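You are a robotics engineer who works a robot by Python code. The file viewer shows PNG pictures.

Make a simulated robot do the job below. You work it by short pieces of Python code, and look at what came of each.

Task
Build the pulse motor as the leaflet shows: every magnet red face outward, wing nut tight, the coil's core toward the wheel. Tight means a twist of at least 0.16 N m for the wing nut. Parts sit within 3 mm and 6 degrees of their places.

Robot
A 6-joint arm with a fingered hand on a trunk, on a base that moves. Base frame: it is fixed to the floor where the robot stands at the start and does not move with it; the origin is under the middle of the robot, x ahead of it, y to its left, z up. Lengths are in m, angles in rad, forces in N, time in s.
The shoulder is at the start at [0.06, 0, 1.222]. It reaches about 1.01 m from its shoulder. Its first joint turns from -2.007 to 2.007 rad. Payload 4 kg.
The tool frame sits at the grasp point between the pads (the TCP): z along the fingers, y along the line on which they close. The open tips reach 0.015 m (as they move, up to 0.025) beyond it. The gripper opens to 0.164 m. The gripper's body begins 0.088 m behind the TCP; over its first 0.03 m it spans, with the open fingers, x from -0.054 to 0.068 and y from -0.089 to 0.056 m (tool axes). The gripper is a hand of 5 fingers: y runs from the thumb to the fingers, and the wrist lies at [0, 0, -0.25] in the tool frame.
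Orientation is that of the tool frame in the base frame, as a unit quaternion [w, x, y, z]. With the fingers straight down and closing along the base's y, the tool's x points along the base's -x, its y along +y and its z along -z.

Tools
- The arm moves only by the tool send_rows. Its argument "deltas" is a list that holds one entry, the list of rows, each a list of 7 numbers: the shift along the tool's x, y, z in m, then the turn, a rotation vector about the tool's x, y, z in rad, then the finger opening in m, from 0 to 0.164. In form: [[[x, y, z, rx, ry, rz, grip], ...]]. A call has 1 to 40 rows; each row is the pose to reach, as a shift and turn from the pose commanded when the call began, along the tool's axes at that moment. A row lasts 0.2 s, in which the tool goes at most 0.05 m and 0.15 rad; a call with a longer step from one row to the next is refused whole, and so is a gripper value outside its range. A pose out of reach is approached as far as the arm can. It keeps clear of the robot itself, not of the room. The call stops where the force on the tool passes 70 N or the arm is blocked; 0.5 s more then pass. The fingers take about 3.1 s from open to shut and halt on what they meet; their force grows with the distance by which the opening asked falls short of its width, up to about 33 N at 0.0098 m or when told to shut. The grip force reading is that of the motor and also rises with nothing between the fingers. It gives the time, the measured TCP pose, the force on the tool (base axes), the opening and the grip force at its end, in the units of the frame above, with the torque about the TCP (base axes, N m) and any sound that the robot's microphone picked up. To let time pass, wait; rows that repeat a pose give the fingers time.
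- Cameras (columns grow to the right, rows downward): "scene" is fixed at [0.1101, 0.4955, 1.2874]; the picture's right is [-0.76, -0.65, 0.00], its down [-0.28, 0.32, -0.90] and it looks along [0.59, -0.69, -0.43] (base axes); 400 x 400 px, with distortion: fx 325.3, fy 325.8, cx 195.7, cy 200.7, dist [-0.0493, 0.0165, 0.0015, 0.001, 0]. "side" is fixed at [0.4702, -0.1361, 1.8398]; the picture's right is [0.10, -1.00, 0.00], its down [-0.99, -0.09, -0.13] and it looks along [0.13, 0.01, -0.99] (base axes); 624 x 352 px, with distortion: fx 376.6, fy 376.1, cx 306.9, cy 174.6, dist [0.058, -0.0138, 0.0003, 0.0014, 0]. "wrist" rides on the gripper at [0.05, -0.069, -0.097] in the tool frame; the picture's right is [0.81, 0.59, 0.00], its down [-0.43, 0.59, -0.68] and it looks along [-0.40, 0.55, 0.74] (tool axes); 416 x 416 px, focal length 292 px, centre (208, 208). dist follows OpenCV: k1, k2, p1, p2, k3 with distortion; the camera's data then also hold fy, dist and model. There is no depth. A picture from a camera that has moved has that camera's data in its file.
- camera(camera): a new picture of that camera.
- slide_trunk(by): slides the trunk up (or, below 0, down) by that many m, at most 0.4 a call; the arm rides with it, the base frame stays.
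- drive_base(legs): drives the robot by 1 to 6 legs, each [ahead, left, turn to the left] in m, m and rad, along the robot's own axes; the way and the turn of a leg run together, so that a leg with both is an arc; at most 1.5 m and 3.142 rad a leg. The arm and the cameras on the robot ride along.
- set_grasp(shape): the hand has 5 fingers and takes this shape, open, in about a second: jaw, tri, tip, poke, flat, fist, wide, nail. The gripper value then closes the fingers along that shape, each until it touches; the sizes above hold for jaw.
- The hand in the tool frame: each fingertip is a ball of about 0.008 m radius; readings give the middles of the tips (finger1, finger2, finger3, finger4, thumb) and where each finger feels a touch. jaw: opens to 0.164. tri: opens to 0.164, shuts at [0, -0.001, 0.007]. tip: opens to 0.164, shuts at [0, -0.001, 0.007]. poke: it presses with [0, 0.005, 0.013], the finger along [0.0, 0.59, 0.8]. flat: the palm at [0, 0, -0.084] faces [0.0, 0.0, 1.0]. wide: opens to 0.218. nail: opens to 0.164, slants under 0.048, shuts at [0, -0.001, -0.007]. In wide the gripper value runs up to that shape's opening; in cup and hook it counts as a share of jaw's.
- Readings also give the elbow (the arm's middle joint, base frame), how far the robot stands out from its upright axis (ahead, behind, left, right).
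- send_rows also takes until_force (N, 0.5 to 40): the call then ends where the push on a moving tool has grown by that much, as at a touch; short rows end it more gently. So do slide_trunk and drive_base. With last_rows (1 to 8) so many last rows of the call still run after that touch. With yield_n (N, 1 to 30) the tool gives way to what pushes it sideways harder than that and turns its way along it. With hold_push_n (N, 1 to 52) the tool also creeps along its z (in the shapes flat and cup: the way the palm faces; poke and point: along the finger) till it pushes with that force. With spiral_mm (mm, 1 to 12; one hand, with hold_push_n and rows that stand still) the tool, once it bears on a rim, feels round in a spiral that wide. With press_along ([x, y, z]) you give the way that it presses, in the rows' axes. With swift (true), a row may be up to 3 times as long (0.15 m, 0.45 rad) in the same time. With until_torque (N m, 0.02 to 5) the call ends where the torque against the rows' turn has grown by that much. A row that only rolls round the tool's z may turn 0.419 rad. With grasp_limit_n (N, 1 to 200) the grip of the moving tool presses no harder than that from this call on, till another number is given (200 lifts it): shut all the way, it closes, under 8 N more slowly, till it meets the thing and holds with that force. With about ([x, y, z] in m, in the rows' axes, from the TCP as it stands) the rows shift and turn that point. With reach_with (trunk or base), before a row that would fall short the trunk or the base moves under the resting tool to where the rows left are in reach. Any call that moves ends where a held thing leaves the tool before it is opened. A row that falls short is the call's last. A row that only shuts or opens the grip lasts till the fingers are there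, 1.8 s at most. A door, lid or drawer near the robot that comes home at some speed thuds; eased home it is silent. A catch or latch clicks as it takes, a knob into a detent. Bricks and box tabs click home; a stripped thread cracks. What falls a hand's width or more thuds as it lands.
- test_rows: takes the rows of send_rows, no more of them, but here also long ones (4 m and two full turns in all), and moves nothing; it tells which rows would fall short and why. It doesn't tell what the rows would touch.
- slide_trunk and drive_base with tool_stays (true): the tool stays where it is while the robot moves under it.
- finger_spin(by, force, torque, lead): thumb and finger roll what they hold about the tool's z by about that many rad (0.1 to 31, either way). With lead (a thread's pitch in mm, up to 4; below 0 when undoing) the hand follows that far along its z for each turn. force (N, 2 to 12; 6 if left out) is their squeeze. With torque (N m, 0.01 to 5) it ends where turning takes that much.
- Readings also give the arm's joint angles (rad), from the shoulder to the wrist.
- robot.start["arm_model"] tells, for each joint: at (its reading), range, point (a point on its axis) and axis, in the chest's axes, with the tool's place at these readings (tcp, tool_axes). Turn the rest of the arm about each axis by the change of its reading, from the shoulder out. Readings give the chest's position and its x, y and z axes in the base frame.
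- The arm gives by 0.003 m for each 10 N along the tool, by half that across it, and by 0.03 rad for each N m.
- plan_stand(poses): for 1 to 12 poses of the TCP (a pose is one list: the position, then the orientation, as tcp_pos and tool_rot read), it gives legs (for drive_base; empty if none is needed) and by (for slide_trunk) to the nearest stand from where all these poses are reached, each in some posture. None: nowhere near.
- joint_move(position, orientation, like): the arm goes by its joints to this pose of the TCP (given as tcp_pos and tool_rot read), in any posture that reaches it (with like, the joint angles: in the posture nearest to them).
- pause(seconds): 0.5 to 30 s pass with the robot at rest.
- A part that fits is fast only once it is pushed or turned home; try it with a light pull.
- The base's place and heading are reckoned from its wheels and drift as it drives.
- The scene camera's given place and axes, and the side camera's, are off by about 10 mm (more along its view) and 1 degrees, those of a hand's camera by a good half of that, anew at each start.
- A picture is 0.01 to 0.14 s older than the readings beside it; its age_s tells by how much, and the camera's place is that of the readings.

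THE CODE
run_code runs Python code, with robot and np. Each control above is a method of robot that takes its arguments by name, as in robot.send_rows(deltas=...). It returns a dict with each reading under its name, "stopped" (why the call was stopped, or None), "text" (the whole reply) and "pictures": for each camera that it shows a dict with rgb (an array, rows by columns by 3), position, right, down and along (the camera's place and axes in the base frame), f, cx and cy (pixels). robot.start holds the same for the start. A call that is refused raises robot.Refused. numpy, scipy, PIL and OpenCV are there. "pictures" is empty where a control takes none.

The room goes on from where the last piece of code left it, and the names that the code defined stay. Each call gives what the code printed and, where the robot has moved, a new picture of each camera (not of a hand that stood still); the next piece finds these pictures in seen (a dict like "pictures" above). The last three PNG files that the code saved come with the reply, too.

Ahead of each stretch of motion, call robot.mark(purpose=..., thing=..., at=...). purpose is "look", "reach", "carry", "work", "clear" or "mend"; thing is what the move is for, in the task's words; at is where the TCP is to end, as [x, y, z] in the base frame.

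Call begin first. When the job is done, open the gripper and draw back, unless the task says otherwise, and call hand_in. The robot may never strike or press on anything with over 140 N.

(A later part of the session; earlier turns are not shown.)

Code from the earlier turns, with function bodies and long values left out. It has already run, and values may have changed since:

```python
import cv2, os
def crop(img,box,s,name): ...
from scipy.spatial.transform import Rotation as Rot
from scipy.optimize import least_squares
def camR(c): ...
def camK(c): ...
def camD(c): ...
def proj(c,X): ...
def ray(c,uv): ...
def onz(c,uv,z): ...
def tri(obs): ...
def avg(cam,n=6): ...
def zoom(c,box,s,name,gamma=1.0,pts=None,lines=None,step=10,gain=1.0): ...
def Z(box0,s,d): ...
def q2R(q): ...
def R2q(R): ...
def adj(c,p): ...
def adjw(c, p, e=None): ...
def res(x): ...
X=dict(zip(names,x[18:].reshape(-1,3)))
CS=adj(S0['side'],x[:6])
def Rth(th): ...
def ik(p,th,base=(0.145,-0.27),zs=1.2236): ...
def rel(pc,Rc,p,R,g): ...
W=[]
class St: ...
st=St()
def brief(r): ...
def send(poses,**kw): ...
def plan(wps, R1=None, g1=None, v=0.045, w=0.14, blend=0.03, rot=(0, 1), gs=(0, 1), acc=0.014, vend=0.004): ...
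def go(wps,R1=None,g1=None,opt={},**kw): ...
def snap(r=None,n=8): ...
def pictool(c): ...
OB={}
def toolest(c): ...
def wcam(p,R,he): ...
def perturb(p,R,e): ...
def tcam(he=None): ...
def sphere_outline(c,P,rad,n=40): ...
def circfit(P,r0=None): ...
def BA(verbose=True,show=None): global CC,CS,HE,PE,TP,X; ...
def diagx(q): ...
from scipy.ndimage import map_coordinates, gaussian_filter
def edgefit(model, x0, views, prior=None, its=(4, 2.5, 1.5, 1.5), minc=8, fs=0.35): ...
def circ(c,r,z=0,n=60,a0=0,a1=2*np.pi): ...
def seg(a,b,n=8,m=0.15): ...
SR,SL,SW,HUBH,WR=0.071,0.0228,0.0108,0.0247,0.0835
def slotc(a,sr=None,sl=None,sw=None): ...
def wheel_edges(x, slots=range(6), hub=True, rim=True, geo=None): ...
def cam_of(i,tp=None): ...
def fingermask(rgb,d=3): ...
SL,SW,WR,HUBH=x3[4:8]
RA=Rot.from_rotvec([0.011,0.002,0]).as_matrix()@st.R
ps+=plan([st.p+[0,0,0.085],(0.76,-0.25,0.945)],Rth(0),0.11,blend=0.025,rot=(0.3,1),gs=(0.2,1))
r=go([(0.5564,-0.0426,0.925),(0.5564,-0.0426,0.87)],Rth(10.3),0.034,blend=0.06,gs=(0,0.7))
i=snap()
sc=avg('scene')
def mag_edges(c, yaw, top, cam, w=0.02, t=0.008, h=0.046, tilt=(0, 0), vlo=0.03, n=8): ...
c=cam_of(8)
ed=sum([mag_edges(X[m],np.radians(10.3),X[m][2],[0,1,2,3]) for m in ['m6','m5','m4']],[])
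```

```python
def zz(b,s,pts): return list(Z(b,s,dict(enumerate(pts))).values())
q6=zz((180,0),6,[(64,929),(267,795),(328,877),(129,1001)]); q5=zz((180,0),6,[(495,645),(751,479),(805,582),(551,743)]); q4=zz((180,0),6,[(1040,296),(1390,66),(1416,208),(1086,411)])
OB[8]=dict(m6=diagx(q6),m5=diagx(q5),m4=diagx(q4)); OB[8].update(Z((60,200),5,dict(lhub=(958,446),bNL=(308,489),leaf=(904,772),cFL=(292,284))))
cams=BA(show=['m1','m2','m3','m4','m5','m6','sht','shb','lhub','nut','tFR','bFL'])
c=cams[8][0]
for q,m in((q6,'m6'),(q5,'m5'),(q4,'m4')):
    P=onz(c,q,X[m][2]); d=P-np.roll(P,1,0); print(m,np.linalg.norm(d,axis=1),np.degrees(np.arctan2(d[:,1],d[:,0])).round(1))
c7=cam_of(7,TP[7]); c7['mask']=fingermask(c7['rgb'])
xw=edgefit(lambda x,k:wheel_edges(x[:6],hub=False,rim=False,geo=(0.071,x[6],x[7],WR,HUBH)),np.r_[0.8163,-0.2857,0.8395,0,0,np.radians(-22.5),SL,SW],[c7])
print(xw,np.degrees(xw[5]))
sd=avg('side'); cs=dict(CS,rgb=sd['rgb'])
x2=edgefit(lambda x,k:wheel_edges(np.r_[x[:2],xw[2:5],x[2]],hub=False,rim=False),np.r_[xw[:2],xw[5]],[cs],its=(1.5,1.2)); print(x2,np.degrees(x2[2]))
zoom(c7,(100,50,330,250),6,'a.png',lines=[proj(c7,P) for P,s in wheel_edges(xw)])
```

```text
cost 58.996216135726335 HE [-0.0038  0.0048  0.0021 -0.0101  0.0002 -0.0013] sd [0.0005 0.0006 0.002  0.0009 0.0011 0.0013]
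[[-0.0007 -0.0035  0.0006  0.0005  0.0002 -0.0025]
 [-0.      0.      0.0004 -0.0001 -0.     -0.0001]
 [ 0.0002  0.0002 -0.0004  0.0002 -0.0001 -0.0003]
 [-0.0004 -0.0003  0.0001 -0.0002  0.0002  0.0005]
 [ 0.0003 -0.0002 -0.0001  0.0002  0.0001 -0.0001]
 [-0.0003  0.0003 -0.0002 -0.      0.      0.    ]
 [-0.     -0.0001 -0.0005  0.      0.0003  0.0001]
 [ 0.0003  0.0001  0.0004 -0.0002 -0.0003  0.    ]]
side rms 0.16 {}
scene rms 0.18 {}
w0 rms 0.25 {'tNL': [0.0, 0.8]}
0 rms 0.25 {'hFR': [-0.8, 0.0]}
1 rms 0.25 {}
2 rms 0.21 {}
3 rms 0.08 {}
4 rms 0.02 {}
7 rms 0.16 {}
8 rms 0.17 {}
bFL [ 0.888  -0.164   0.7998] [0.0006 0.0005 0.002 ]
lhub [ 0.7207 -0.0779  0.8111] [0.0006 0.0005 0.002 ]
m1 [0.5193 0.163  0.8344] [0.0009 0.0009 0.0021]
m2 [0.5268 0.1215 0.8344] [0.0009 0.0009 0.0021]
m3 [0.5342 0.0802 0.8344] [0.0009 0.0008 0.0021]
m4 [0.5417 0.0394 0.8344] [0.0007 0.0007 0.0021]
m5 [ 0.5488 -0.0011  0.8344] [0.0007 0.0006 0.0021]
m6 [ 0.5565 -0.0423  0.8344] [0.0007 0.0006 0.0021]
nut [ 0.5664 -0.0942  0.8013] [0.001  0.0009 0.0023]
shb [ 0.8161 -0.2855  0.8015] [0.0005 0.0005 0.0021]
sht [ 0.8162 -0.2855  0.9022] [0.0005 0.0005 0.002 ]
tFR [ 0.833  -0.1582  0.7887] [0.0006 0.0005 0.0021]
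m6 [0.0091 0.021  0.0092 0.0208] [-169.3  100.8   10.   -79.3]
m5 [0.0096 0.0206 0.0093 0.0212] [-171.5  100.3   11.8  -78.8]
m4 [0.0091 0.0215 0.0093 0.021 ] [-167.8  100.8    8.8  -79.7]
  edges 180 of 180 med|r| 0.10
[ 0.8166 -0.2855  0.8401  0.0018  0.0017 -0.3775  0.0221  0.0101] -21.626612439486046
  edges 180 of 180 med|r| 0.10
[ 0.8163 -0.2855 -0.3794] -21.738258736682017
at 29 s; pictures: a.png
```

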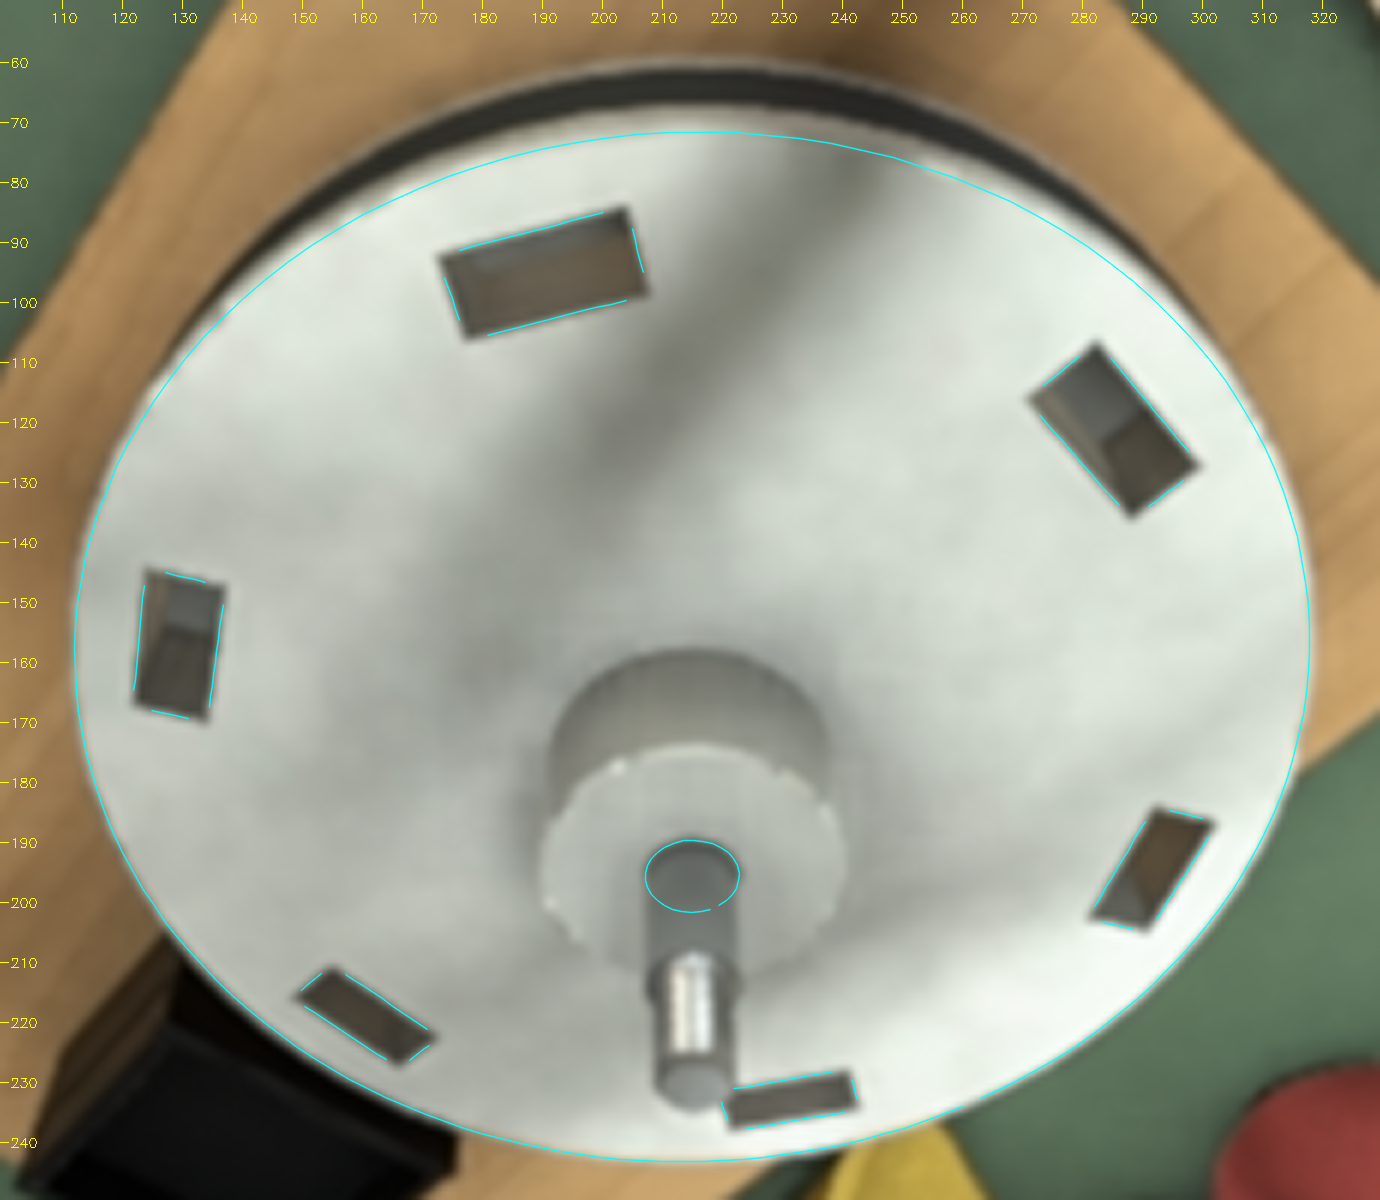

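```python
WH=np.array([0.8164,-0.2855,0.8401]); WA=np.radians(-21.7); SL,SW=0.0221,0.0102
MW,MTk,MH=0.0207,0.009,0.0457
st.p=TP[8][0].copy()
R=Rth(10.6); tgt=X['m6']+R@[0,0.001,0.003]
robot.mark(purpose="reach",thing="magnet",at=list(tgt.round(4)))
ps=plan([tgt+[0,0,0.02],tgt],R,0.026,v=0.012,blend=0.008,rot=(0,0.5))
ps+=[(tgt,R,0.0)]
r=send(ps,grasp_limit_n=14); print(r['fingertips'])
def snap(r=None,n=8):
    r=st.r if r is None else r
    for k in range(3): robot.camera(camera='wrist')
    c=avg('wrist',n); c['tcp']=np.array(r['tcp_pos']); c['R']=q2R(r['tool_rot']); c['tips']=np.array(r['fingertips']); c['q']=r['joint angles']; c['cmd']=(st.p.copy(),st.R.copy())
    W.append(c); p,R=toolest(c)
    print('W',len(W)-1,'est',p,'est-cmd',p-st.p,Rot.from_matrix(R@st.R.T).as_rotvec(),'pic-read',pictool(c)[0]-c['tcp'])
    return len(W)-1
i=snap(); zoom(W[i],(100,60,330,290),5,'a.png',gamma=0.7,step=20)
```

```text
t 31.7 p [0.5575, -0.0408, 0.8321] th 10.7 zax [ 0.    -0.003 -1.   ] F [-0.5, -0.3, 0.7] T [0.03, 0.01, 0.01] w 0.0082 ff 13.3 | stopped: None
    touch: [-, [0.0041, 0.005, 0.007], [-0.0041, 0.0041, 0.0065], -, [0.0004, -0.0088, 0.0062]]
    joints allow a turn about the tool's z of: [2.618, -3.316]
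[[0.1108, -0.036, -0.0101], [0.0059, 0.0081, 0.0069], [-0.0057, 0.008, 0.0064], [-0.1097, -0.0361, -0.0079], [-0.0001, -0.0147, 0.0056]]
W 9 est [ 0.5575 -0.0407  0.8319] est-cmd [0.     0.0014 0.0005] [-0.0033 -0.0004  0.002 ] pic-read [-0.0026  0.0004 -0.0008]
at 32 s; pictures: scene, wrist, side, a.png
```

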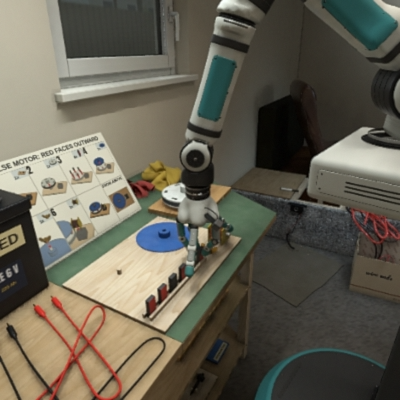

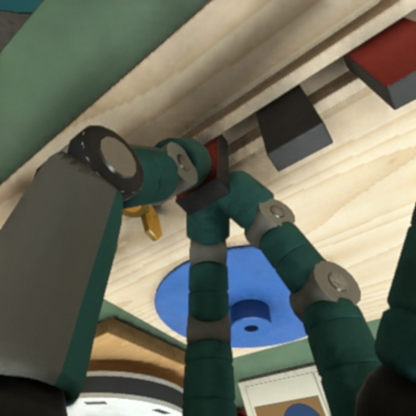

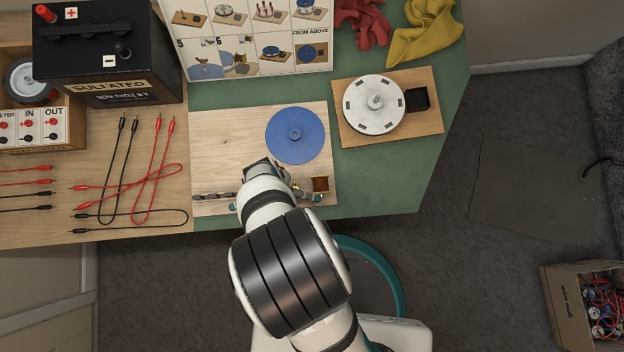

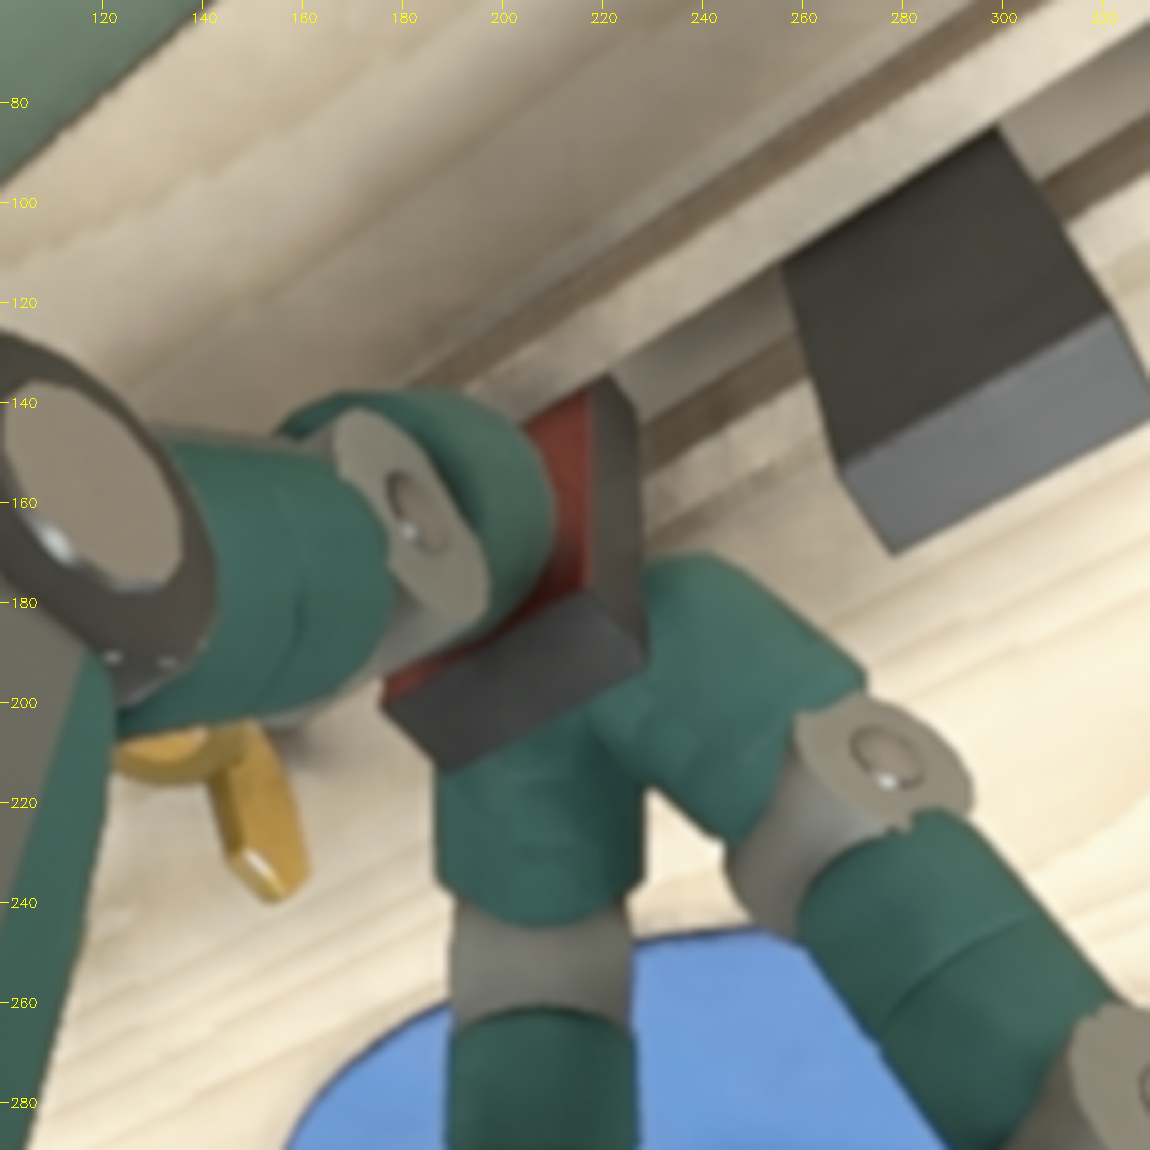

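```python
def slotpos(k): 
    a=WA+k*np.pi/3; return WH+SR*np.array([np.cos(a),np.sin(a),0]), (np.degrees(a)+360)%360-180
for k in range(6): print(k,slotpos(k))
k=3; sp,th=slotpos(k); R=Rth(th); hov=sp+R@[0,0.0025,-0.049]
st.p=st.p+[0,0.0007,0.0003]
robot.mark(purpose="carry",thing="magnet",at=list(hov.round(4)))
r=go([np.r_[st.p[:2],0.925],np.r_[hov[:2],0.925],hov],R,blend=[0.055,0.025],rot=(0.2,0.85),acc=0.012); print(r['fingertips'])
i=snap(); zoom(W[i],(0,0,416,416),3,'a.png',gamma=0.8,step=20); zoom(W[i],(160,90,260,230),9,'b.png',gamma=0.7)
```

```text
0 (array([ 0.8824, -0.3118,  0.8401]), np.float64(158.3))
1 (array([ 0.8721, -0.2415,  0.8401]), np.float64(-141.7))
2 (array([ 0.8062, -0.2152,  0.8401]), np.float64(-81.69999999999999))
3 (array([ 0.7504, -0.2592,  0.8401]), np.float64(-21.700000000000045))
4 (array([ 0.7607, -0.3295,  0.8401]), np.float64(38.299999999999955))
5 (array([ 0.8266, -0.3558,  0.8401]), np.float64(98.29999999999995))
t 35.2 p [0.7535, -0.2583, 0.8889] th -21.3 zax [-0.002 -0.004 -1.   ] F [0.9, -0.1, -0.4] T [0.01, -0.01, -0.01] w 0.0082 ff 13.8 | stopped: None
    touch: [-, [0.004, 0.0044, 0.0071], [-0.0036, 0.0049, 0.0068], -, [-0.0011, -0.007, 0.0062]]
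    joints allow a turn about the tool's z of: [2.618, -3.316]
[[0.089, -0.0292, 0.0051], [0.0056, 0.0081, 0.0063], [-0.0066, 0.0075, 0.0067], [-0.0889, -0.0284, 0.0043], [-0.0003, -0.0135, 0.0061]]
W 10 est [ 0.7531 -0.2578  0.8892] est-cmd [0.0003 0.0023 0.0001] [-0.0034  0.0023  0.0059] pic-read [-0.0034  0.0012  0.0001]
at 35 s; pictures: scene, wrist, side, a.png, b.png
```

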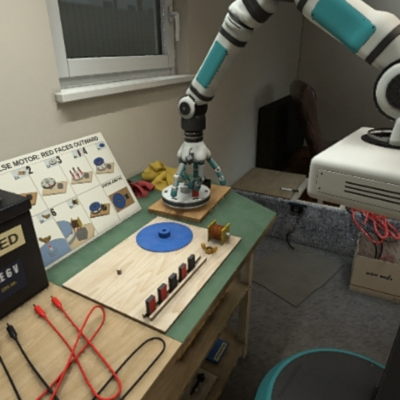

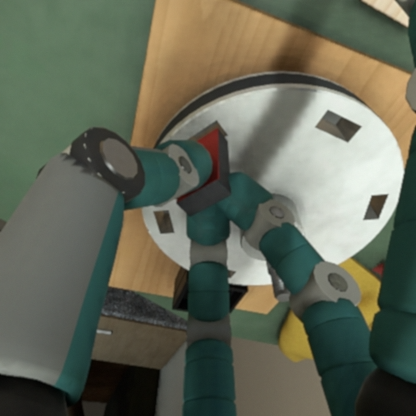

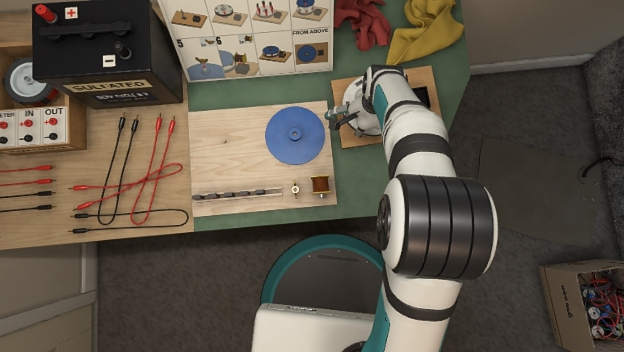

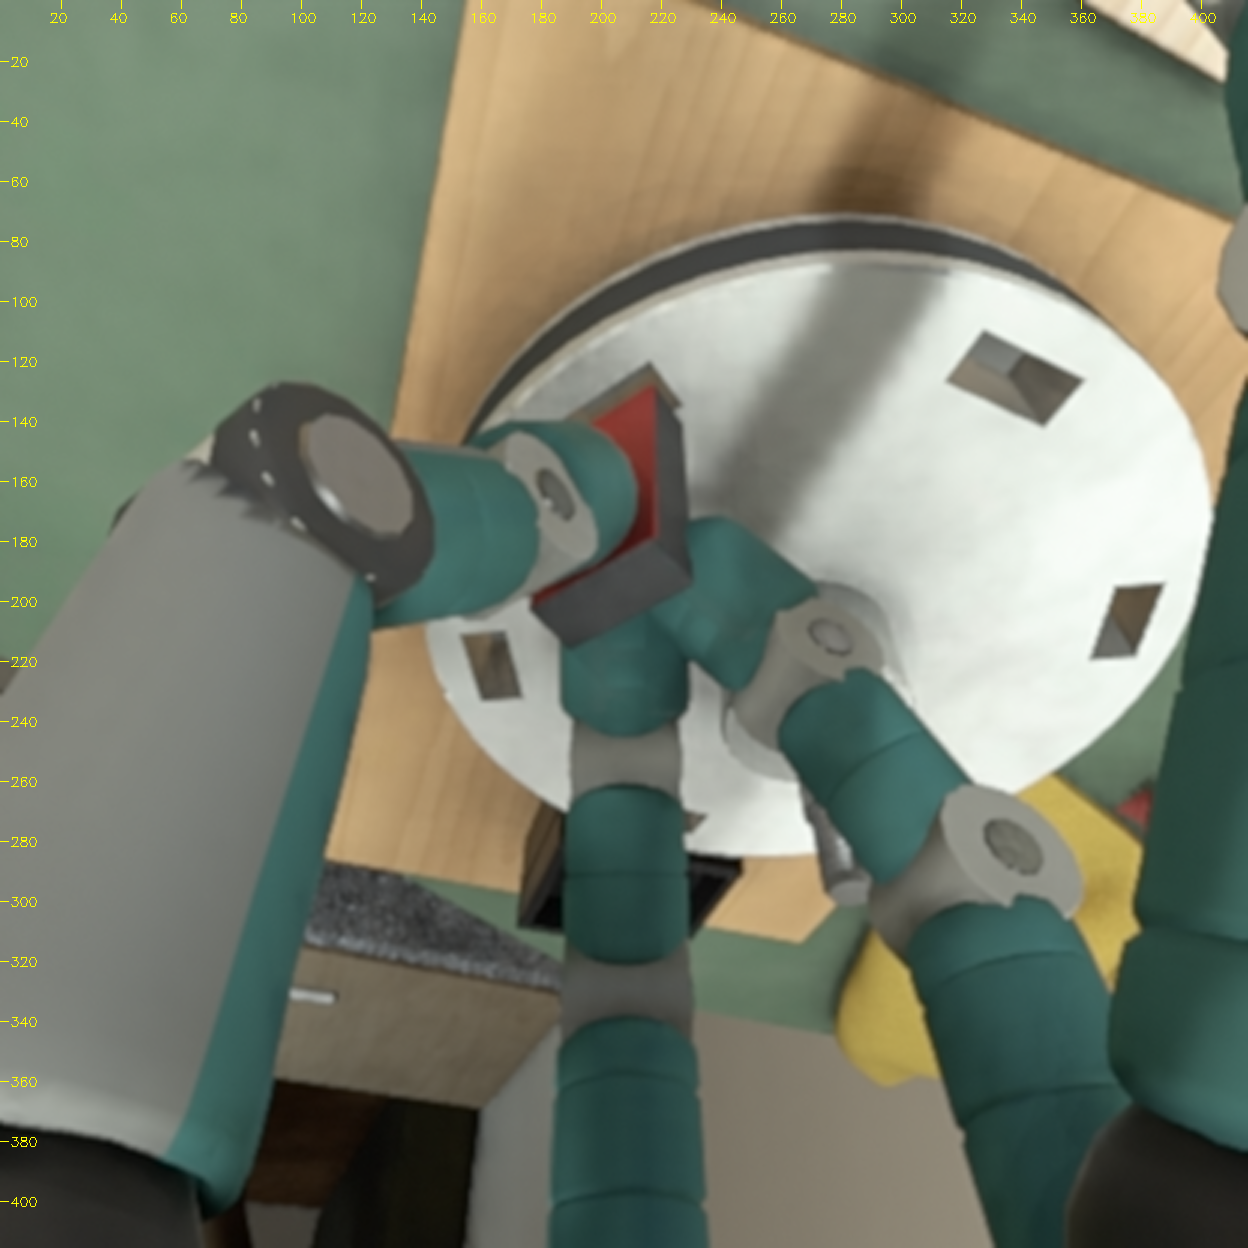

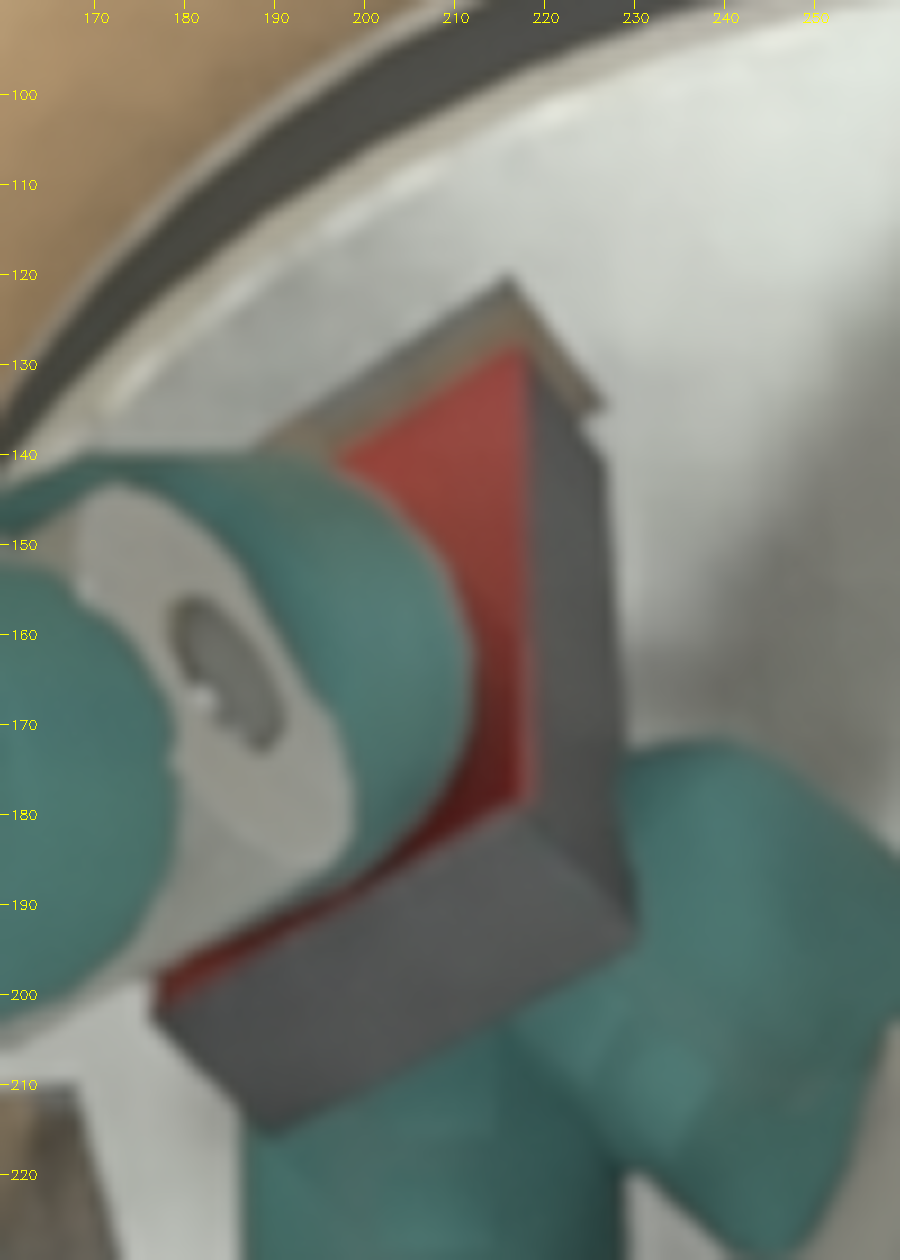

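```python
c8=cam_of(8,TP[8])
def m8(x,k):
    E=[]
    for j,(m,v) in enumerate((('m6',[2,3,1]),('m5',[2,1,3]),('m4',[3,0,2]))):
        E+=mag_edges(x[2*j:2*j+2],x[6+j],X[m][2],v if j!=1 else [2,3],w=x[9],t=x[10],vlo=0.025)
    return E
xm=edgefit(m8,np.r_[X['m6'][:2],X['m5'][:2],X['m4'][:2],[np.radians(10.6)]*3,MW,MTk],[c8],minc=5); print(xm,np.degrees(xm[6:9]))
MW,MTk=xm[9:11]
def held_edges(x,H=None,bottom=True):
    # x: top centre and rotvec of the magnet in the tool frame
    H=H or MH; w,t=MW/2,MTk/2; R=Rot.from_rotvec(x[3:6]).as_matrix()
    a,b,c,d=np.array([w,-t,0]),np.array([w,t,0]),np.array([-w,t,0]),np.array([-w,-t,0]); dz=np.array([0,0,H])
    E=[seg(a,b,5,.2),seg(b,c,12,.08),seg(c,d,5,.2),seg(a,a*.6+d*.4,5,.15),seg(d,a*.3+d*.7,4,.2),seg(a+dz*0.3,a+dz*(1 if bottom else .7),12,.05),seg(b+dz*.45,b+dz*(1 if bottom else .7),12,.05)]
    if bottom: E+=[seg(a+dz,b+dz,6,.15),seg(a+dz,a*.45+d*.55+dz,10,.1)]
    return [(P@R.T+x[:3],0) for P in E]
def tview(i): c=tcam(); c['rgb']=W[i]['rgb']; return c
# picture at the grasp: neighbour magnet gives the tool's height over the rack
c9=cam_of(9)
x5=edgefit(lambda x,k:mag_edges(x[:2],xm[7],x[2],[2,3],w=MW,t=MTk,vlo=0.025)+mag_edges(x[:2]+xm[4:6]-xm[2:4],xm[8],x[2],[3,0],w=MW,t=MTk,vlo=0.025),np.r_[xm[2:4],X['m5'][2]],[c9],minc=5)
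print('m5 seen from W9',x5-np.r_[xm[2:4],X['m5'][2]])
ztop=toolest(W[9])[0][2]-x5[2]; print('ztop',ztop)
v9=tview(9); h9=edgefit(lambda x,k:held_edges(x,bottom=False),[-0.001,-0.0025,ztop,0,0,0],[v9],prior=lambda x:[(x[2]-ztop)/0.0001],minc=4); print(h9)
v10=tview(10)
for H in (0.044,0.045,0.0457,0.0465):
    h10=edgefit(lambda x,k:held_edges(x,H),h9,[v10],prior=lambda x:[(x[2]-ztop)/0.0001],minc=4); R=Rot.from_rotvec(h10[3:]).as_matrix(); print(H,h10,h10[:3]+R@[0,0,H])
zoom(v9,(160,90,260,230),7,'a.png',gamma=0.7,lines=[proj(v9,P) for P,s in held_edges(h9)])
zoom(v10,(160,90,260,230),7,'b.png',gamma=0.7,lines=[proj(v10,P) for P,s in held_edges(h10,H)])
```

```text
edges 129 of 136 med|r| 0.19
[ 0.5566 -0.0422  0.549  -0.0013  0.5416  0.0397  0.1729  0.1903  0.2013  0.0213  0.0093] [ 9.9086 10.9056 11.532 ]
  edges 63 of 80 med|r| 0.20
m5 seen from W9 [0.     0.0004 0.0002]
ztop -0.002720688454845077
  edges 48 of 55 med|r| 0.17
[-0.001  -0.003  -0.0027 -0.0999 -0.0394  0.0359]
  edges 53 of 71 med|r| 0.11
0.044 [-0.0014 -0.0022 -0.0028 -0.0783 -0.0255  0.0266] [-0.0026  0.0012  0.0411]
  edges 53 of 71 med|r| 0.10
0.045 [-0.0014 -0.0022 -0.0027 -0.0871 -0.0307  0.0251] [-0.0028  0.0017  0.0421]
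  edges 65 of 71 med|r| 0.12
0.0457 [-0.0008 -0.0029 -0.004  -0.0337 -0.0057  0.0306] [-0.001  -0.0014  0.0417]
  edges 65 of 71 med|r| 0.11
0.0465 [-0.0008 -0.0029 -0.0038 -0.0403 -0.0089  0.0311] [-0.0013 -0.001   0.0426]
at 35 s; pictures: a.png, b.png
```

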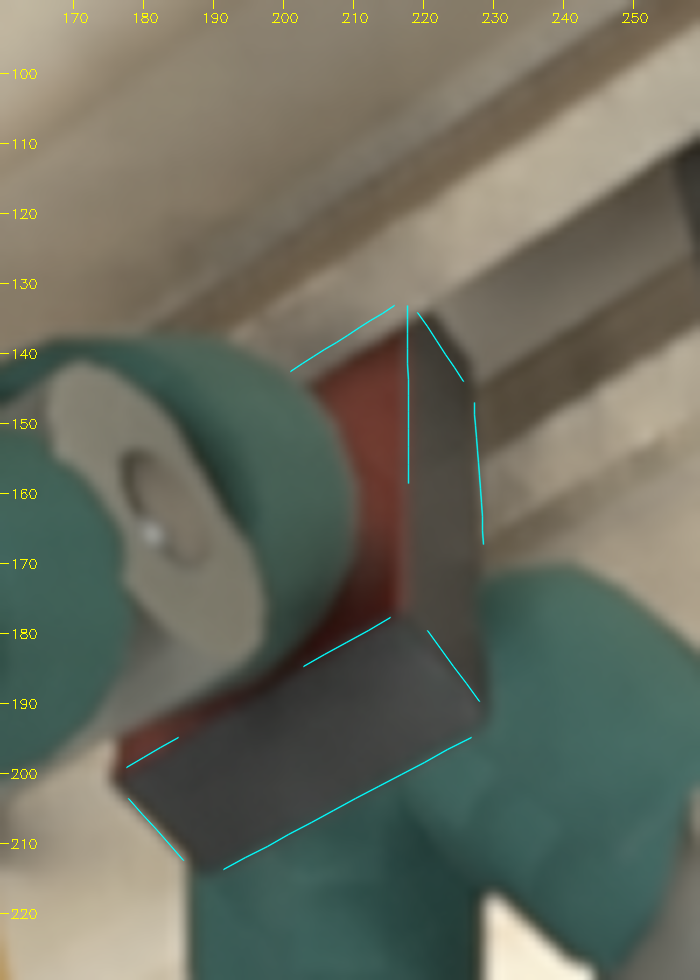

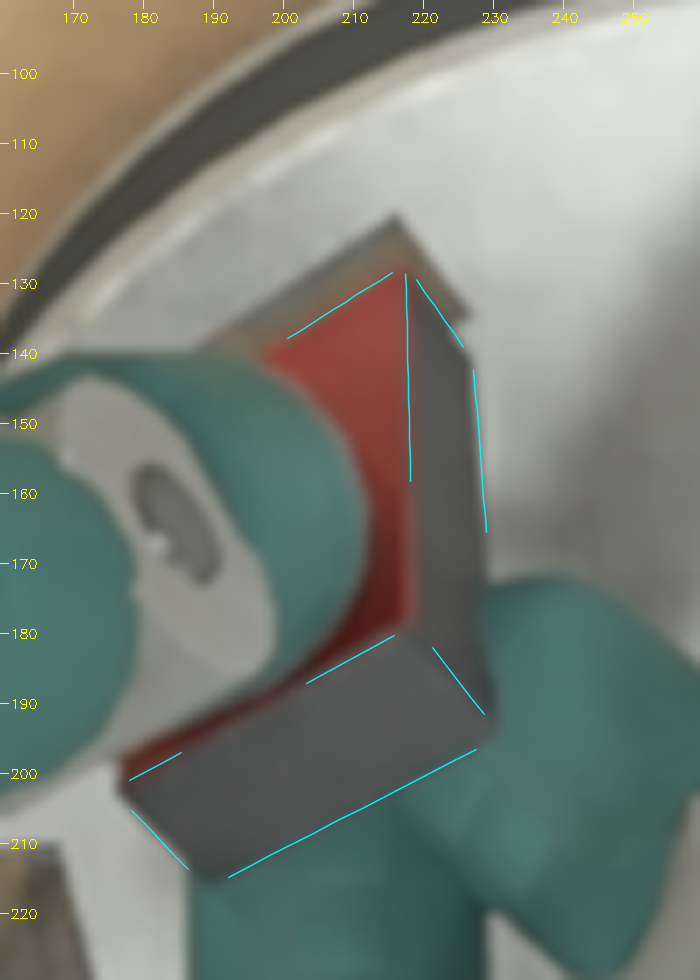

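```python
def edgefit(model,x0,views,prior=None,its=(4,2.5,1.5,1.5),minc=8,fs=0.35):
    x=np.array(x0,float); G=[gaussian_filter(c['rgb'].astype(float),(0.6,0.6,0)) for c in views]
    for rng in its:
        data=[]
        for k,c in enumerate(views):
            for j,(P,sg) in enumerate(model(x,k)):
                uv=proj(c,P); t=np.gradient(uv,axis=0); t/=np.linalg.norm(t,axis=1,keepdims=True)+1e-12; n=np.c_[-t[:,1],t[:,0]]
                ss=np.arange(-rng-0.5,rng+0.51,0.1); Q=uv[:,None]+n[:,None]*ss[None,:,None]
                V=np.stack([map_coordinates(G[k][...,ch],[Q[...,1],Q[...,0]],order=3 if rng<2 else 1,mode='nearest') for ch in range(3)],-1)
                D=V[:,10:]-V[:,:-10]; sm=ss[5:-5]
                g=np.linalg.norm(D,axis=2)/np.sqrt(3) if sg==0 else sg*D.mean(2)
                b=g.argmax(1); h,w=G[k].shape[:2]
                ok=(g.max(1)>minc)&(b>0)&(b<len(sm)-1)&(uv[:,0]>2)&(uv[:,0]<w-3)&(uv[:,1]>2)&(uv[:,1]<h-3)
                if 'mask' in c: ok&=c['mask'][np.clip(uv[:,1].round().astype(int),0,h-1),np.clip(uv[:,0].round().astype(int),0,w-1)]
                data.append((k,j,ok,n,uv+n*sm[b][:,None]))
        f=fs if rng<2 else 0.4*rng
        def raw(x):
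            M=[model(x,k) for k in range(len(views))]
            return np.concatenate([((proj(views[k],M[k][j][0])-e)*n).sum(1)[ok] for k,j,ok,n,e in data])
        def res(x):
            r=raw(x); r=np.sign(r)*f*np.sqrt(np.log1p((r/f)**2))
            return r if prior is None else np.r_[r,0.5*np.atleast_1d(prior(x))]
        x=least_squares(res,x,x_scale='jac').x
    print('  edges',sum(d[2].sum() for d in data),'of',sum(len(d[2]) for d in data),'med|r| %.2f'%np.median(np.abs(raw(x))))
    return x
MH=0.0456
def fit_held(i,ztop,x0=None):
    v=tview(i); x0=[-0.001,-0.0022,ztop,0,0,0] if x0 is None else x0
    return edgefit(lambda x,k:held_edges(x),x0,[v],prior=lambda x:[(x[2]-ztop)/0.0001],minc=4,its=(5,4,2.5,1.5,1.5))
def fit_wheel(i,wa,slots):
    c=cam_of(i); c['mask']=fingermask(c['rgb']); x0=np.r_[WH,0,0,wa]
    def model(x,k):
        E=wheel_edges(x,slots=slots,hub=False,rim=True)
        P=E[-1][0]; far=((P-x[:3])@(x[:3]-c['position'])[:2].dot(np.eye(2,3)))>-0.004   # far half of the rim only
        return E[:-1]+[(P[RIMSEL],0)]
    global RIMSEL
    P=circ(WH,WR,WH[2],150); d=(WH-c['position'])[:2]; u=(P[:,:2]-WH[:2])@d/np.linalg.norm(d); j=np.argmax(u); RIMSEL=(j+np.arange(-42,43))%150
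    x=edgefit(model,x0,[c],prior=lambda x:np.r_[x[3:5]/0.002,(x[2]-WH[2])/0.001],its=(5,3,1.5,1.5))
    return x,c
def correction(i,h,xw,k,Rm=None):
    # pose of the tool that puts the magnet's lower end upright over slot k at the same height
    p,R=toolest(W[i]); Rh=Rot.from_rotvec(h[3:]).as_matrix(); bt=h[:3]+Rh@[0,0,MH]
    a=xw[5]+k*np.pi/3; Rw=Rot.from_rotvec([xw[3],xw[4],0]).as_matrix(); s=xw[:3]+Rw@(SR*np.array([np.cos(a),np.sin(a),0]))
    Rn=Rth(np.degrees(a)+180)@Rh.T; b=p+R@bt
    print('bottom - slot (tool axes, mm)',(R.T@(b-s)*1000).round(2),'turn needed (tool axes)',Rot.from_matrix(R.T@Rn).as_rotvec())
    pn=np.r_[s[:2],b[2]]-Rn@bt
    return pn-p,Rn@R.T,b[2]-s[2]
h=fit_held(10,ztop); print(h)
xw,c=fit_wheel(10,WA,[1,2,4]); print(xw,np.degrees(xw[5]))
dp,dR,gap=correction(10,h,xw,3); print(dp,gap)
v=tview(10)
zoom(v,(140,60,410,290),5,'a.png',gamma=0.8,lines=[proj(v,P) for P,s in held_edges(h)]+[proj(c,P) for P,s in wheel_edges(xw)])
```

```text
edges 51 of 71 med|r| 0.19
[-0.0009 -0.0036 -0.0027  0.0299  0.04    0.0771]
  edges 134 of 175 med|r| 0.10
[ 0.8171 -0.2851  0.8402  0.0007 -0.0012 -0.3766] -21.578223026936143
bottom - slot (tool axes, mm) [ 2.48 -3.44 -6.3 ] turn needed (tool axes) [-0.0309 -0.0361 -0.0733]
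[ 0.0017 -0.0014  0.0001] 0.006293317651450803
at 35 s; pictures: a.png
```

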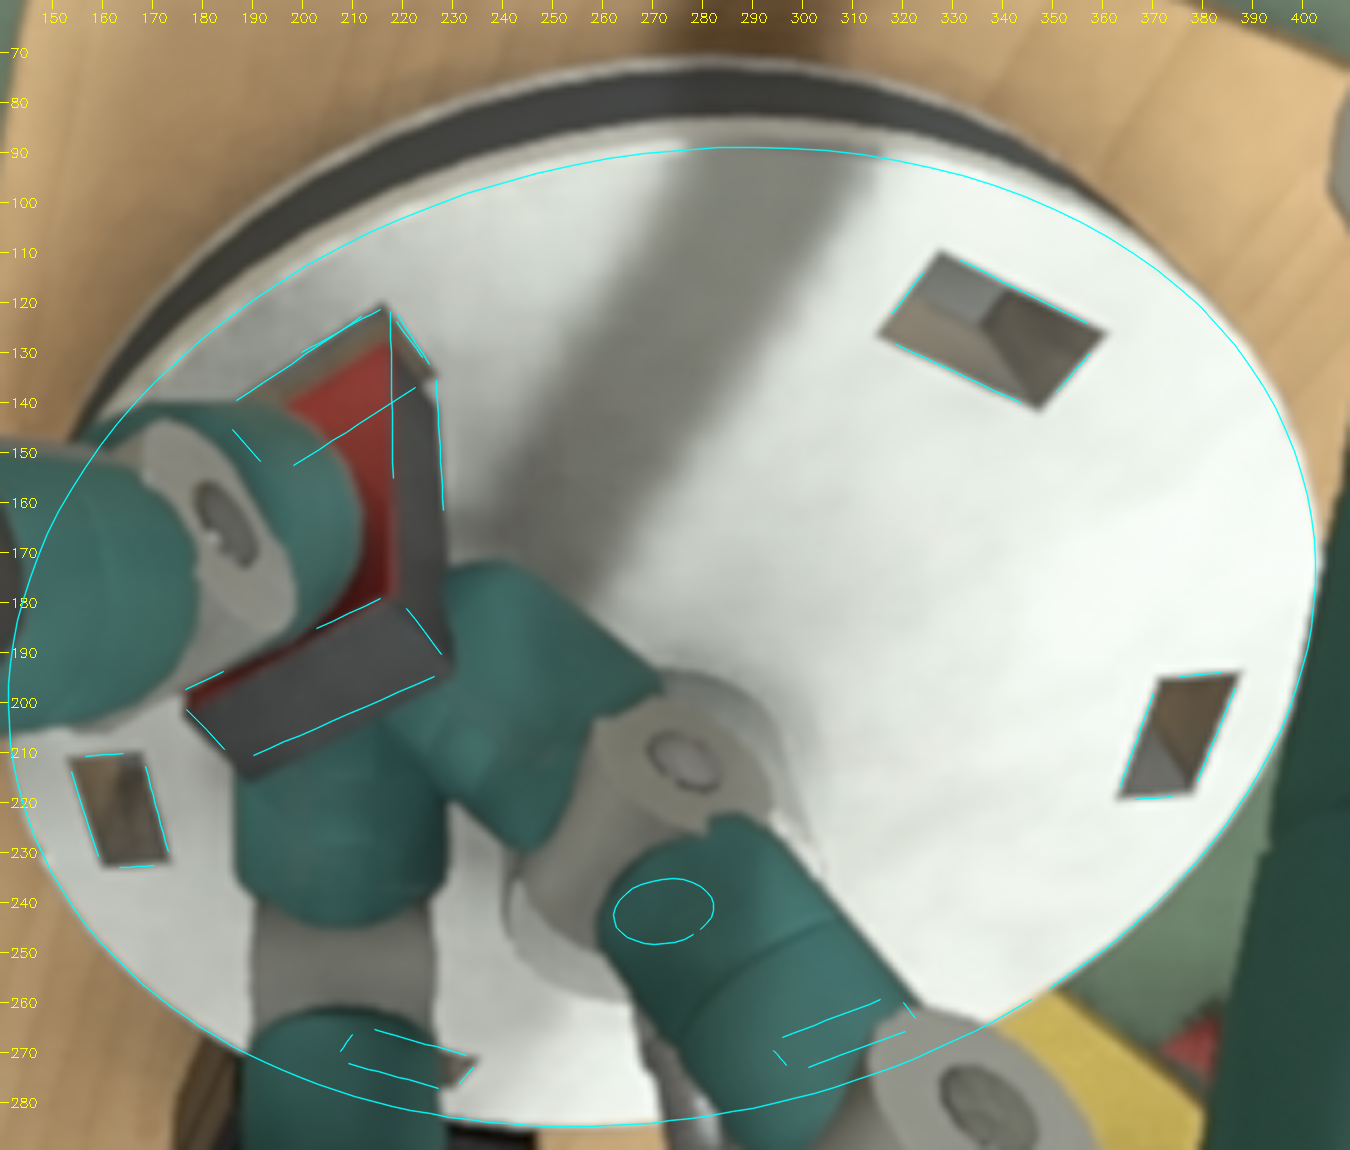

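```python
def fit_held(i,ztop,corners=None):
    v=tview(i); a=v['rgb']; red=(a[...,0]>1.55*a[...,1])&(a[...,0]>1.55*a[...,2])&(a[...,0]>30); box=np.zeros_like(red); box[105:215,170:235]=True; red&=box
    n,lab,stt,_=cv2.connectedComponentsWithStats(red.astype(np.uint8)); red=lab==(1+np.argmax(stt[1:,4]))
    ys,xs=np.nonzero(red); j=np.argmin(ys-0.5*xs); ab=np.array([xs[j]+0.5,ys[j]-0.7])
    xr=xs[ys>160]; yr=ys[ys>160]; j=np.argmax(xr+0.35*yr); at=np.array([xr[j]+0.5,yr[j]+1.0])
    obs={'ab':ab,'at':at} if corners is None else corners
    w,t=MW/2,MTk/2; L=dict(at=[w,-t,0],bt=[w,t,0],ct=[-w,t,0],dt=[-w,-t,0],ab=[w,-t,MH],bb=[w,t,MH])
    f=lambda x:np.r_[(proj(v,np.array([L[k] for k in obs])@Rot.from_rotvec(x[3:]).as_matrix().T+x[:3])-np.array(list(obs.values()))).ravel(),(x[2]-ztop)/0.0001,(x[5]-0.01)/0.02]
    x0=least_squares(f,[-0.001,-0.002,ztop,0,0,0],x_scale='jac').x; print('  start',obs,x0)
    return edgefit(lambda x,k:held_edges(x),x0,[v],prior=lambda x:[(x[2]-ztop)/0.0001],minc=3,its=(2.2,1.5,1.5))
h=fit_held(10,ztop); print(h)
dp,dR,gap=correction(10,h,xw,3); print(dp,gap)
zoom(v,(160,100,250,225),9,'a.png',gamma=0.7,lines=[proj(v,P) for P,s in held_edges(h)]+[proj(c,P) for P,s in wheel_edges(xw,slots=[3],rim=False,hub=False)])
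```

```text
start {'ab': array([217.5, 127.3]), 'at': array([219.5, 177. ])} [-0.0005 -0.0024 -0.0027 -0.0391 -0.0174  0.01  ]
  edges 66 of 71 med|r| 0.10
[-0.0015 -0.002  -0.0027 -0.0235  0.0047  0.0339]
bottom - slot (tool axes, mm) [ 0.27  0.45 -6.27] turn needed (tool axes) [ 0.0225 -0.0007 -0.0302]
[ 0.0004 -0.0004 -0.    ] 0.006265196273760987
at 35 s; pictures: a.png
```

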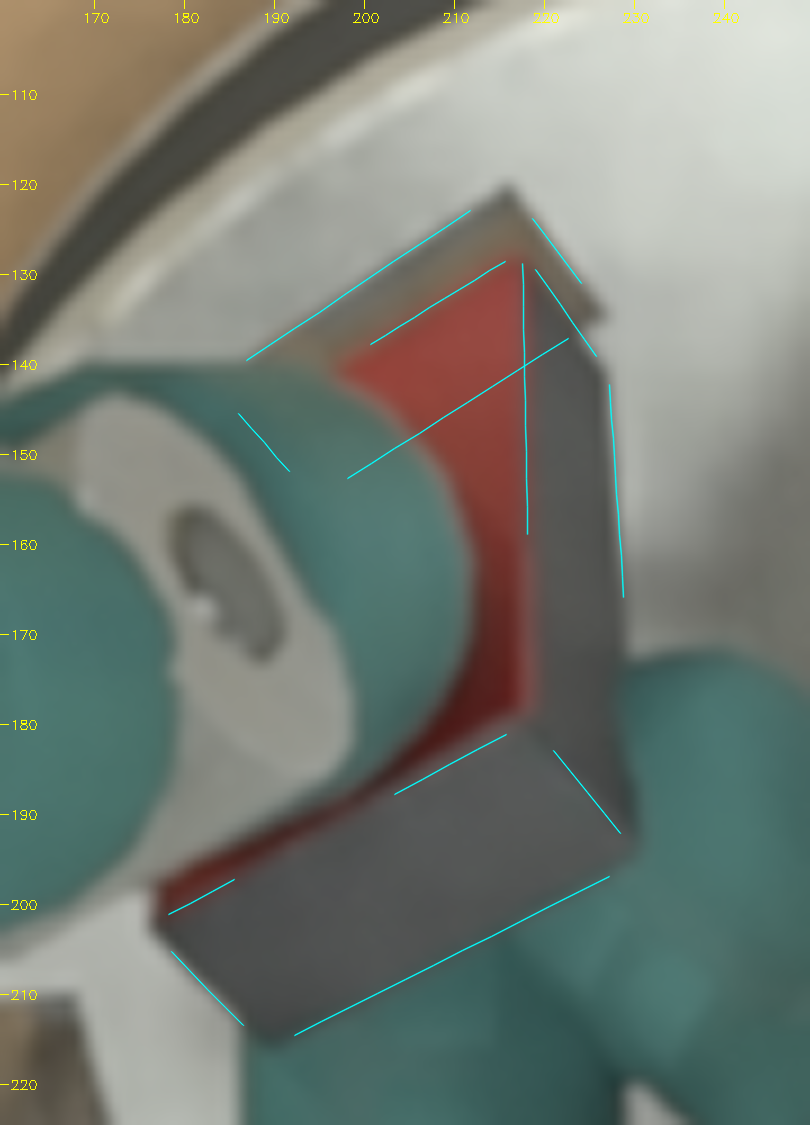

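```python
def insert(dp,dR,gap,F=4,depth=0.0215):
    pA=st.p+dp; RA=dR@st.R
    ds=np.r_[0.3*gap,0.55*gap,0.8*gap,gap+np.array([0.0005,0.0025,0.005,0.009,0.013,0.017,0.0195,0.0215,0.023,0.0245])]
    robot.mark(purpose="carry",thing="magnet",at=list((pA-[0,0,gap+depth]).round(4)))
    z0=toolest(W[-1])[0][2]
    r=send([(pA-[0,0,d],RA,st.g) for d in ds],until_force=F); st.R=RA
    i=snap(); st.p=toolest(W[i])[0]; print('sunk into slot',z0-st.p[2]-gap)
    zoom(W[i],(110,60,416,300),4,'a.png',gamma=0.8,step=20); return r
r=insert(dp,dR,gap); print(r['fingertips'])
```

```text
t 38.2 p [0.7526, -0.2601, 0.8584] th -20.0 zax [-0.021  0.005 -1.   ] F [-0.1, -0.7, 1.6] T [0.02, 0.03, 0.0] w 0.0082 ff 13.8 | stopped: None
    touch: [-, [0.0029, 0.0044, 0.0069], [-0.0044, 0.004, 0.0068], -, [0.0001, -0.0084, 0.0057]]
    joints allow a turn about the tool's z of: [2.618, -3.316]
W 11 est [ 0.7532 -0.2597  0.8584] est-cmd [0.0001 0.0009 0.0001] [-0.0027 -0.0007  0.0014] pic-read [-0.0013  0.0012 -0.0006]
sunk into slot 0.024571217610995122
[[0.089, -0.0292, 0.0051], [0.0056, 0.0081, 0.0063], [-0.0055, 0.0074, 0.0059], [-0.0889, -0.0284, 0.0043], [-0.0003, -0.0135, 0.0061]]
at 38 s; pictures: scene, wrist, side, a.png
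```

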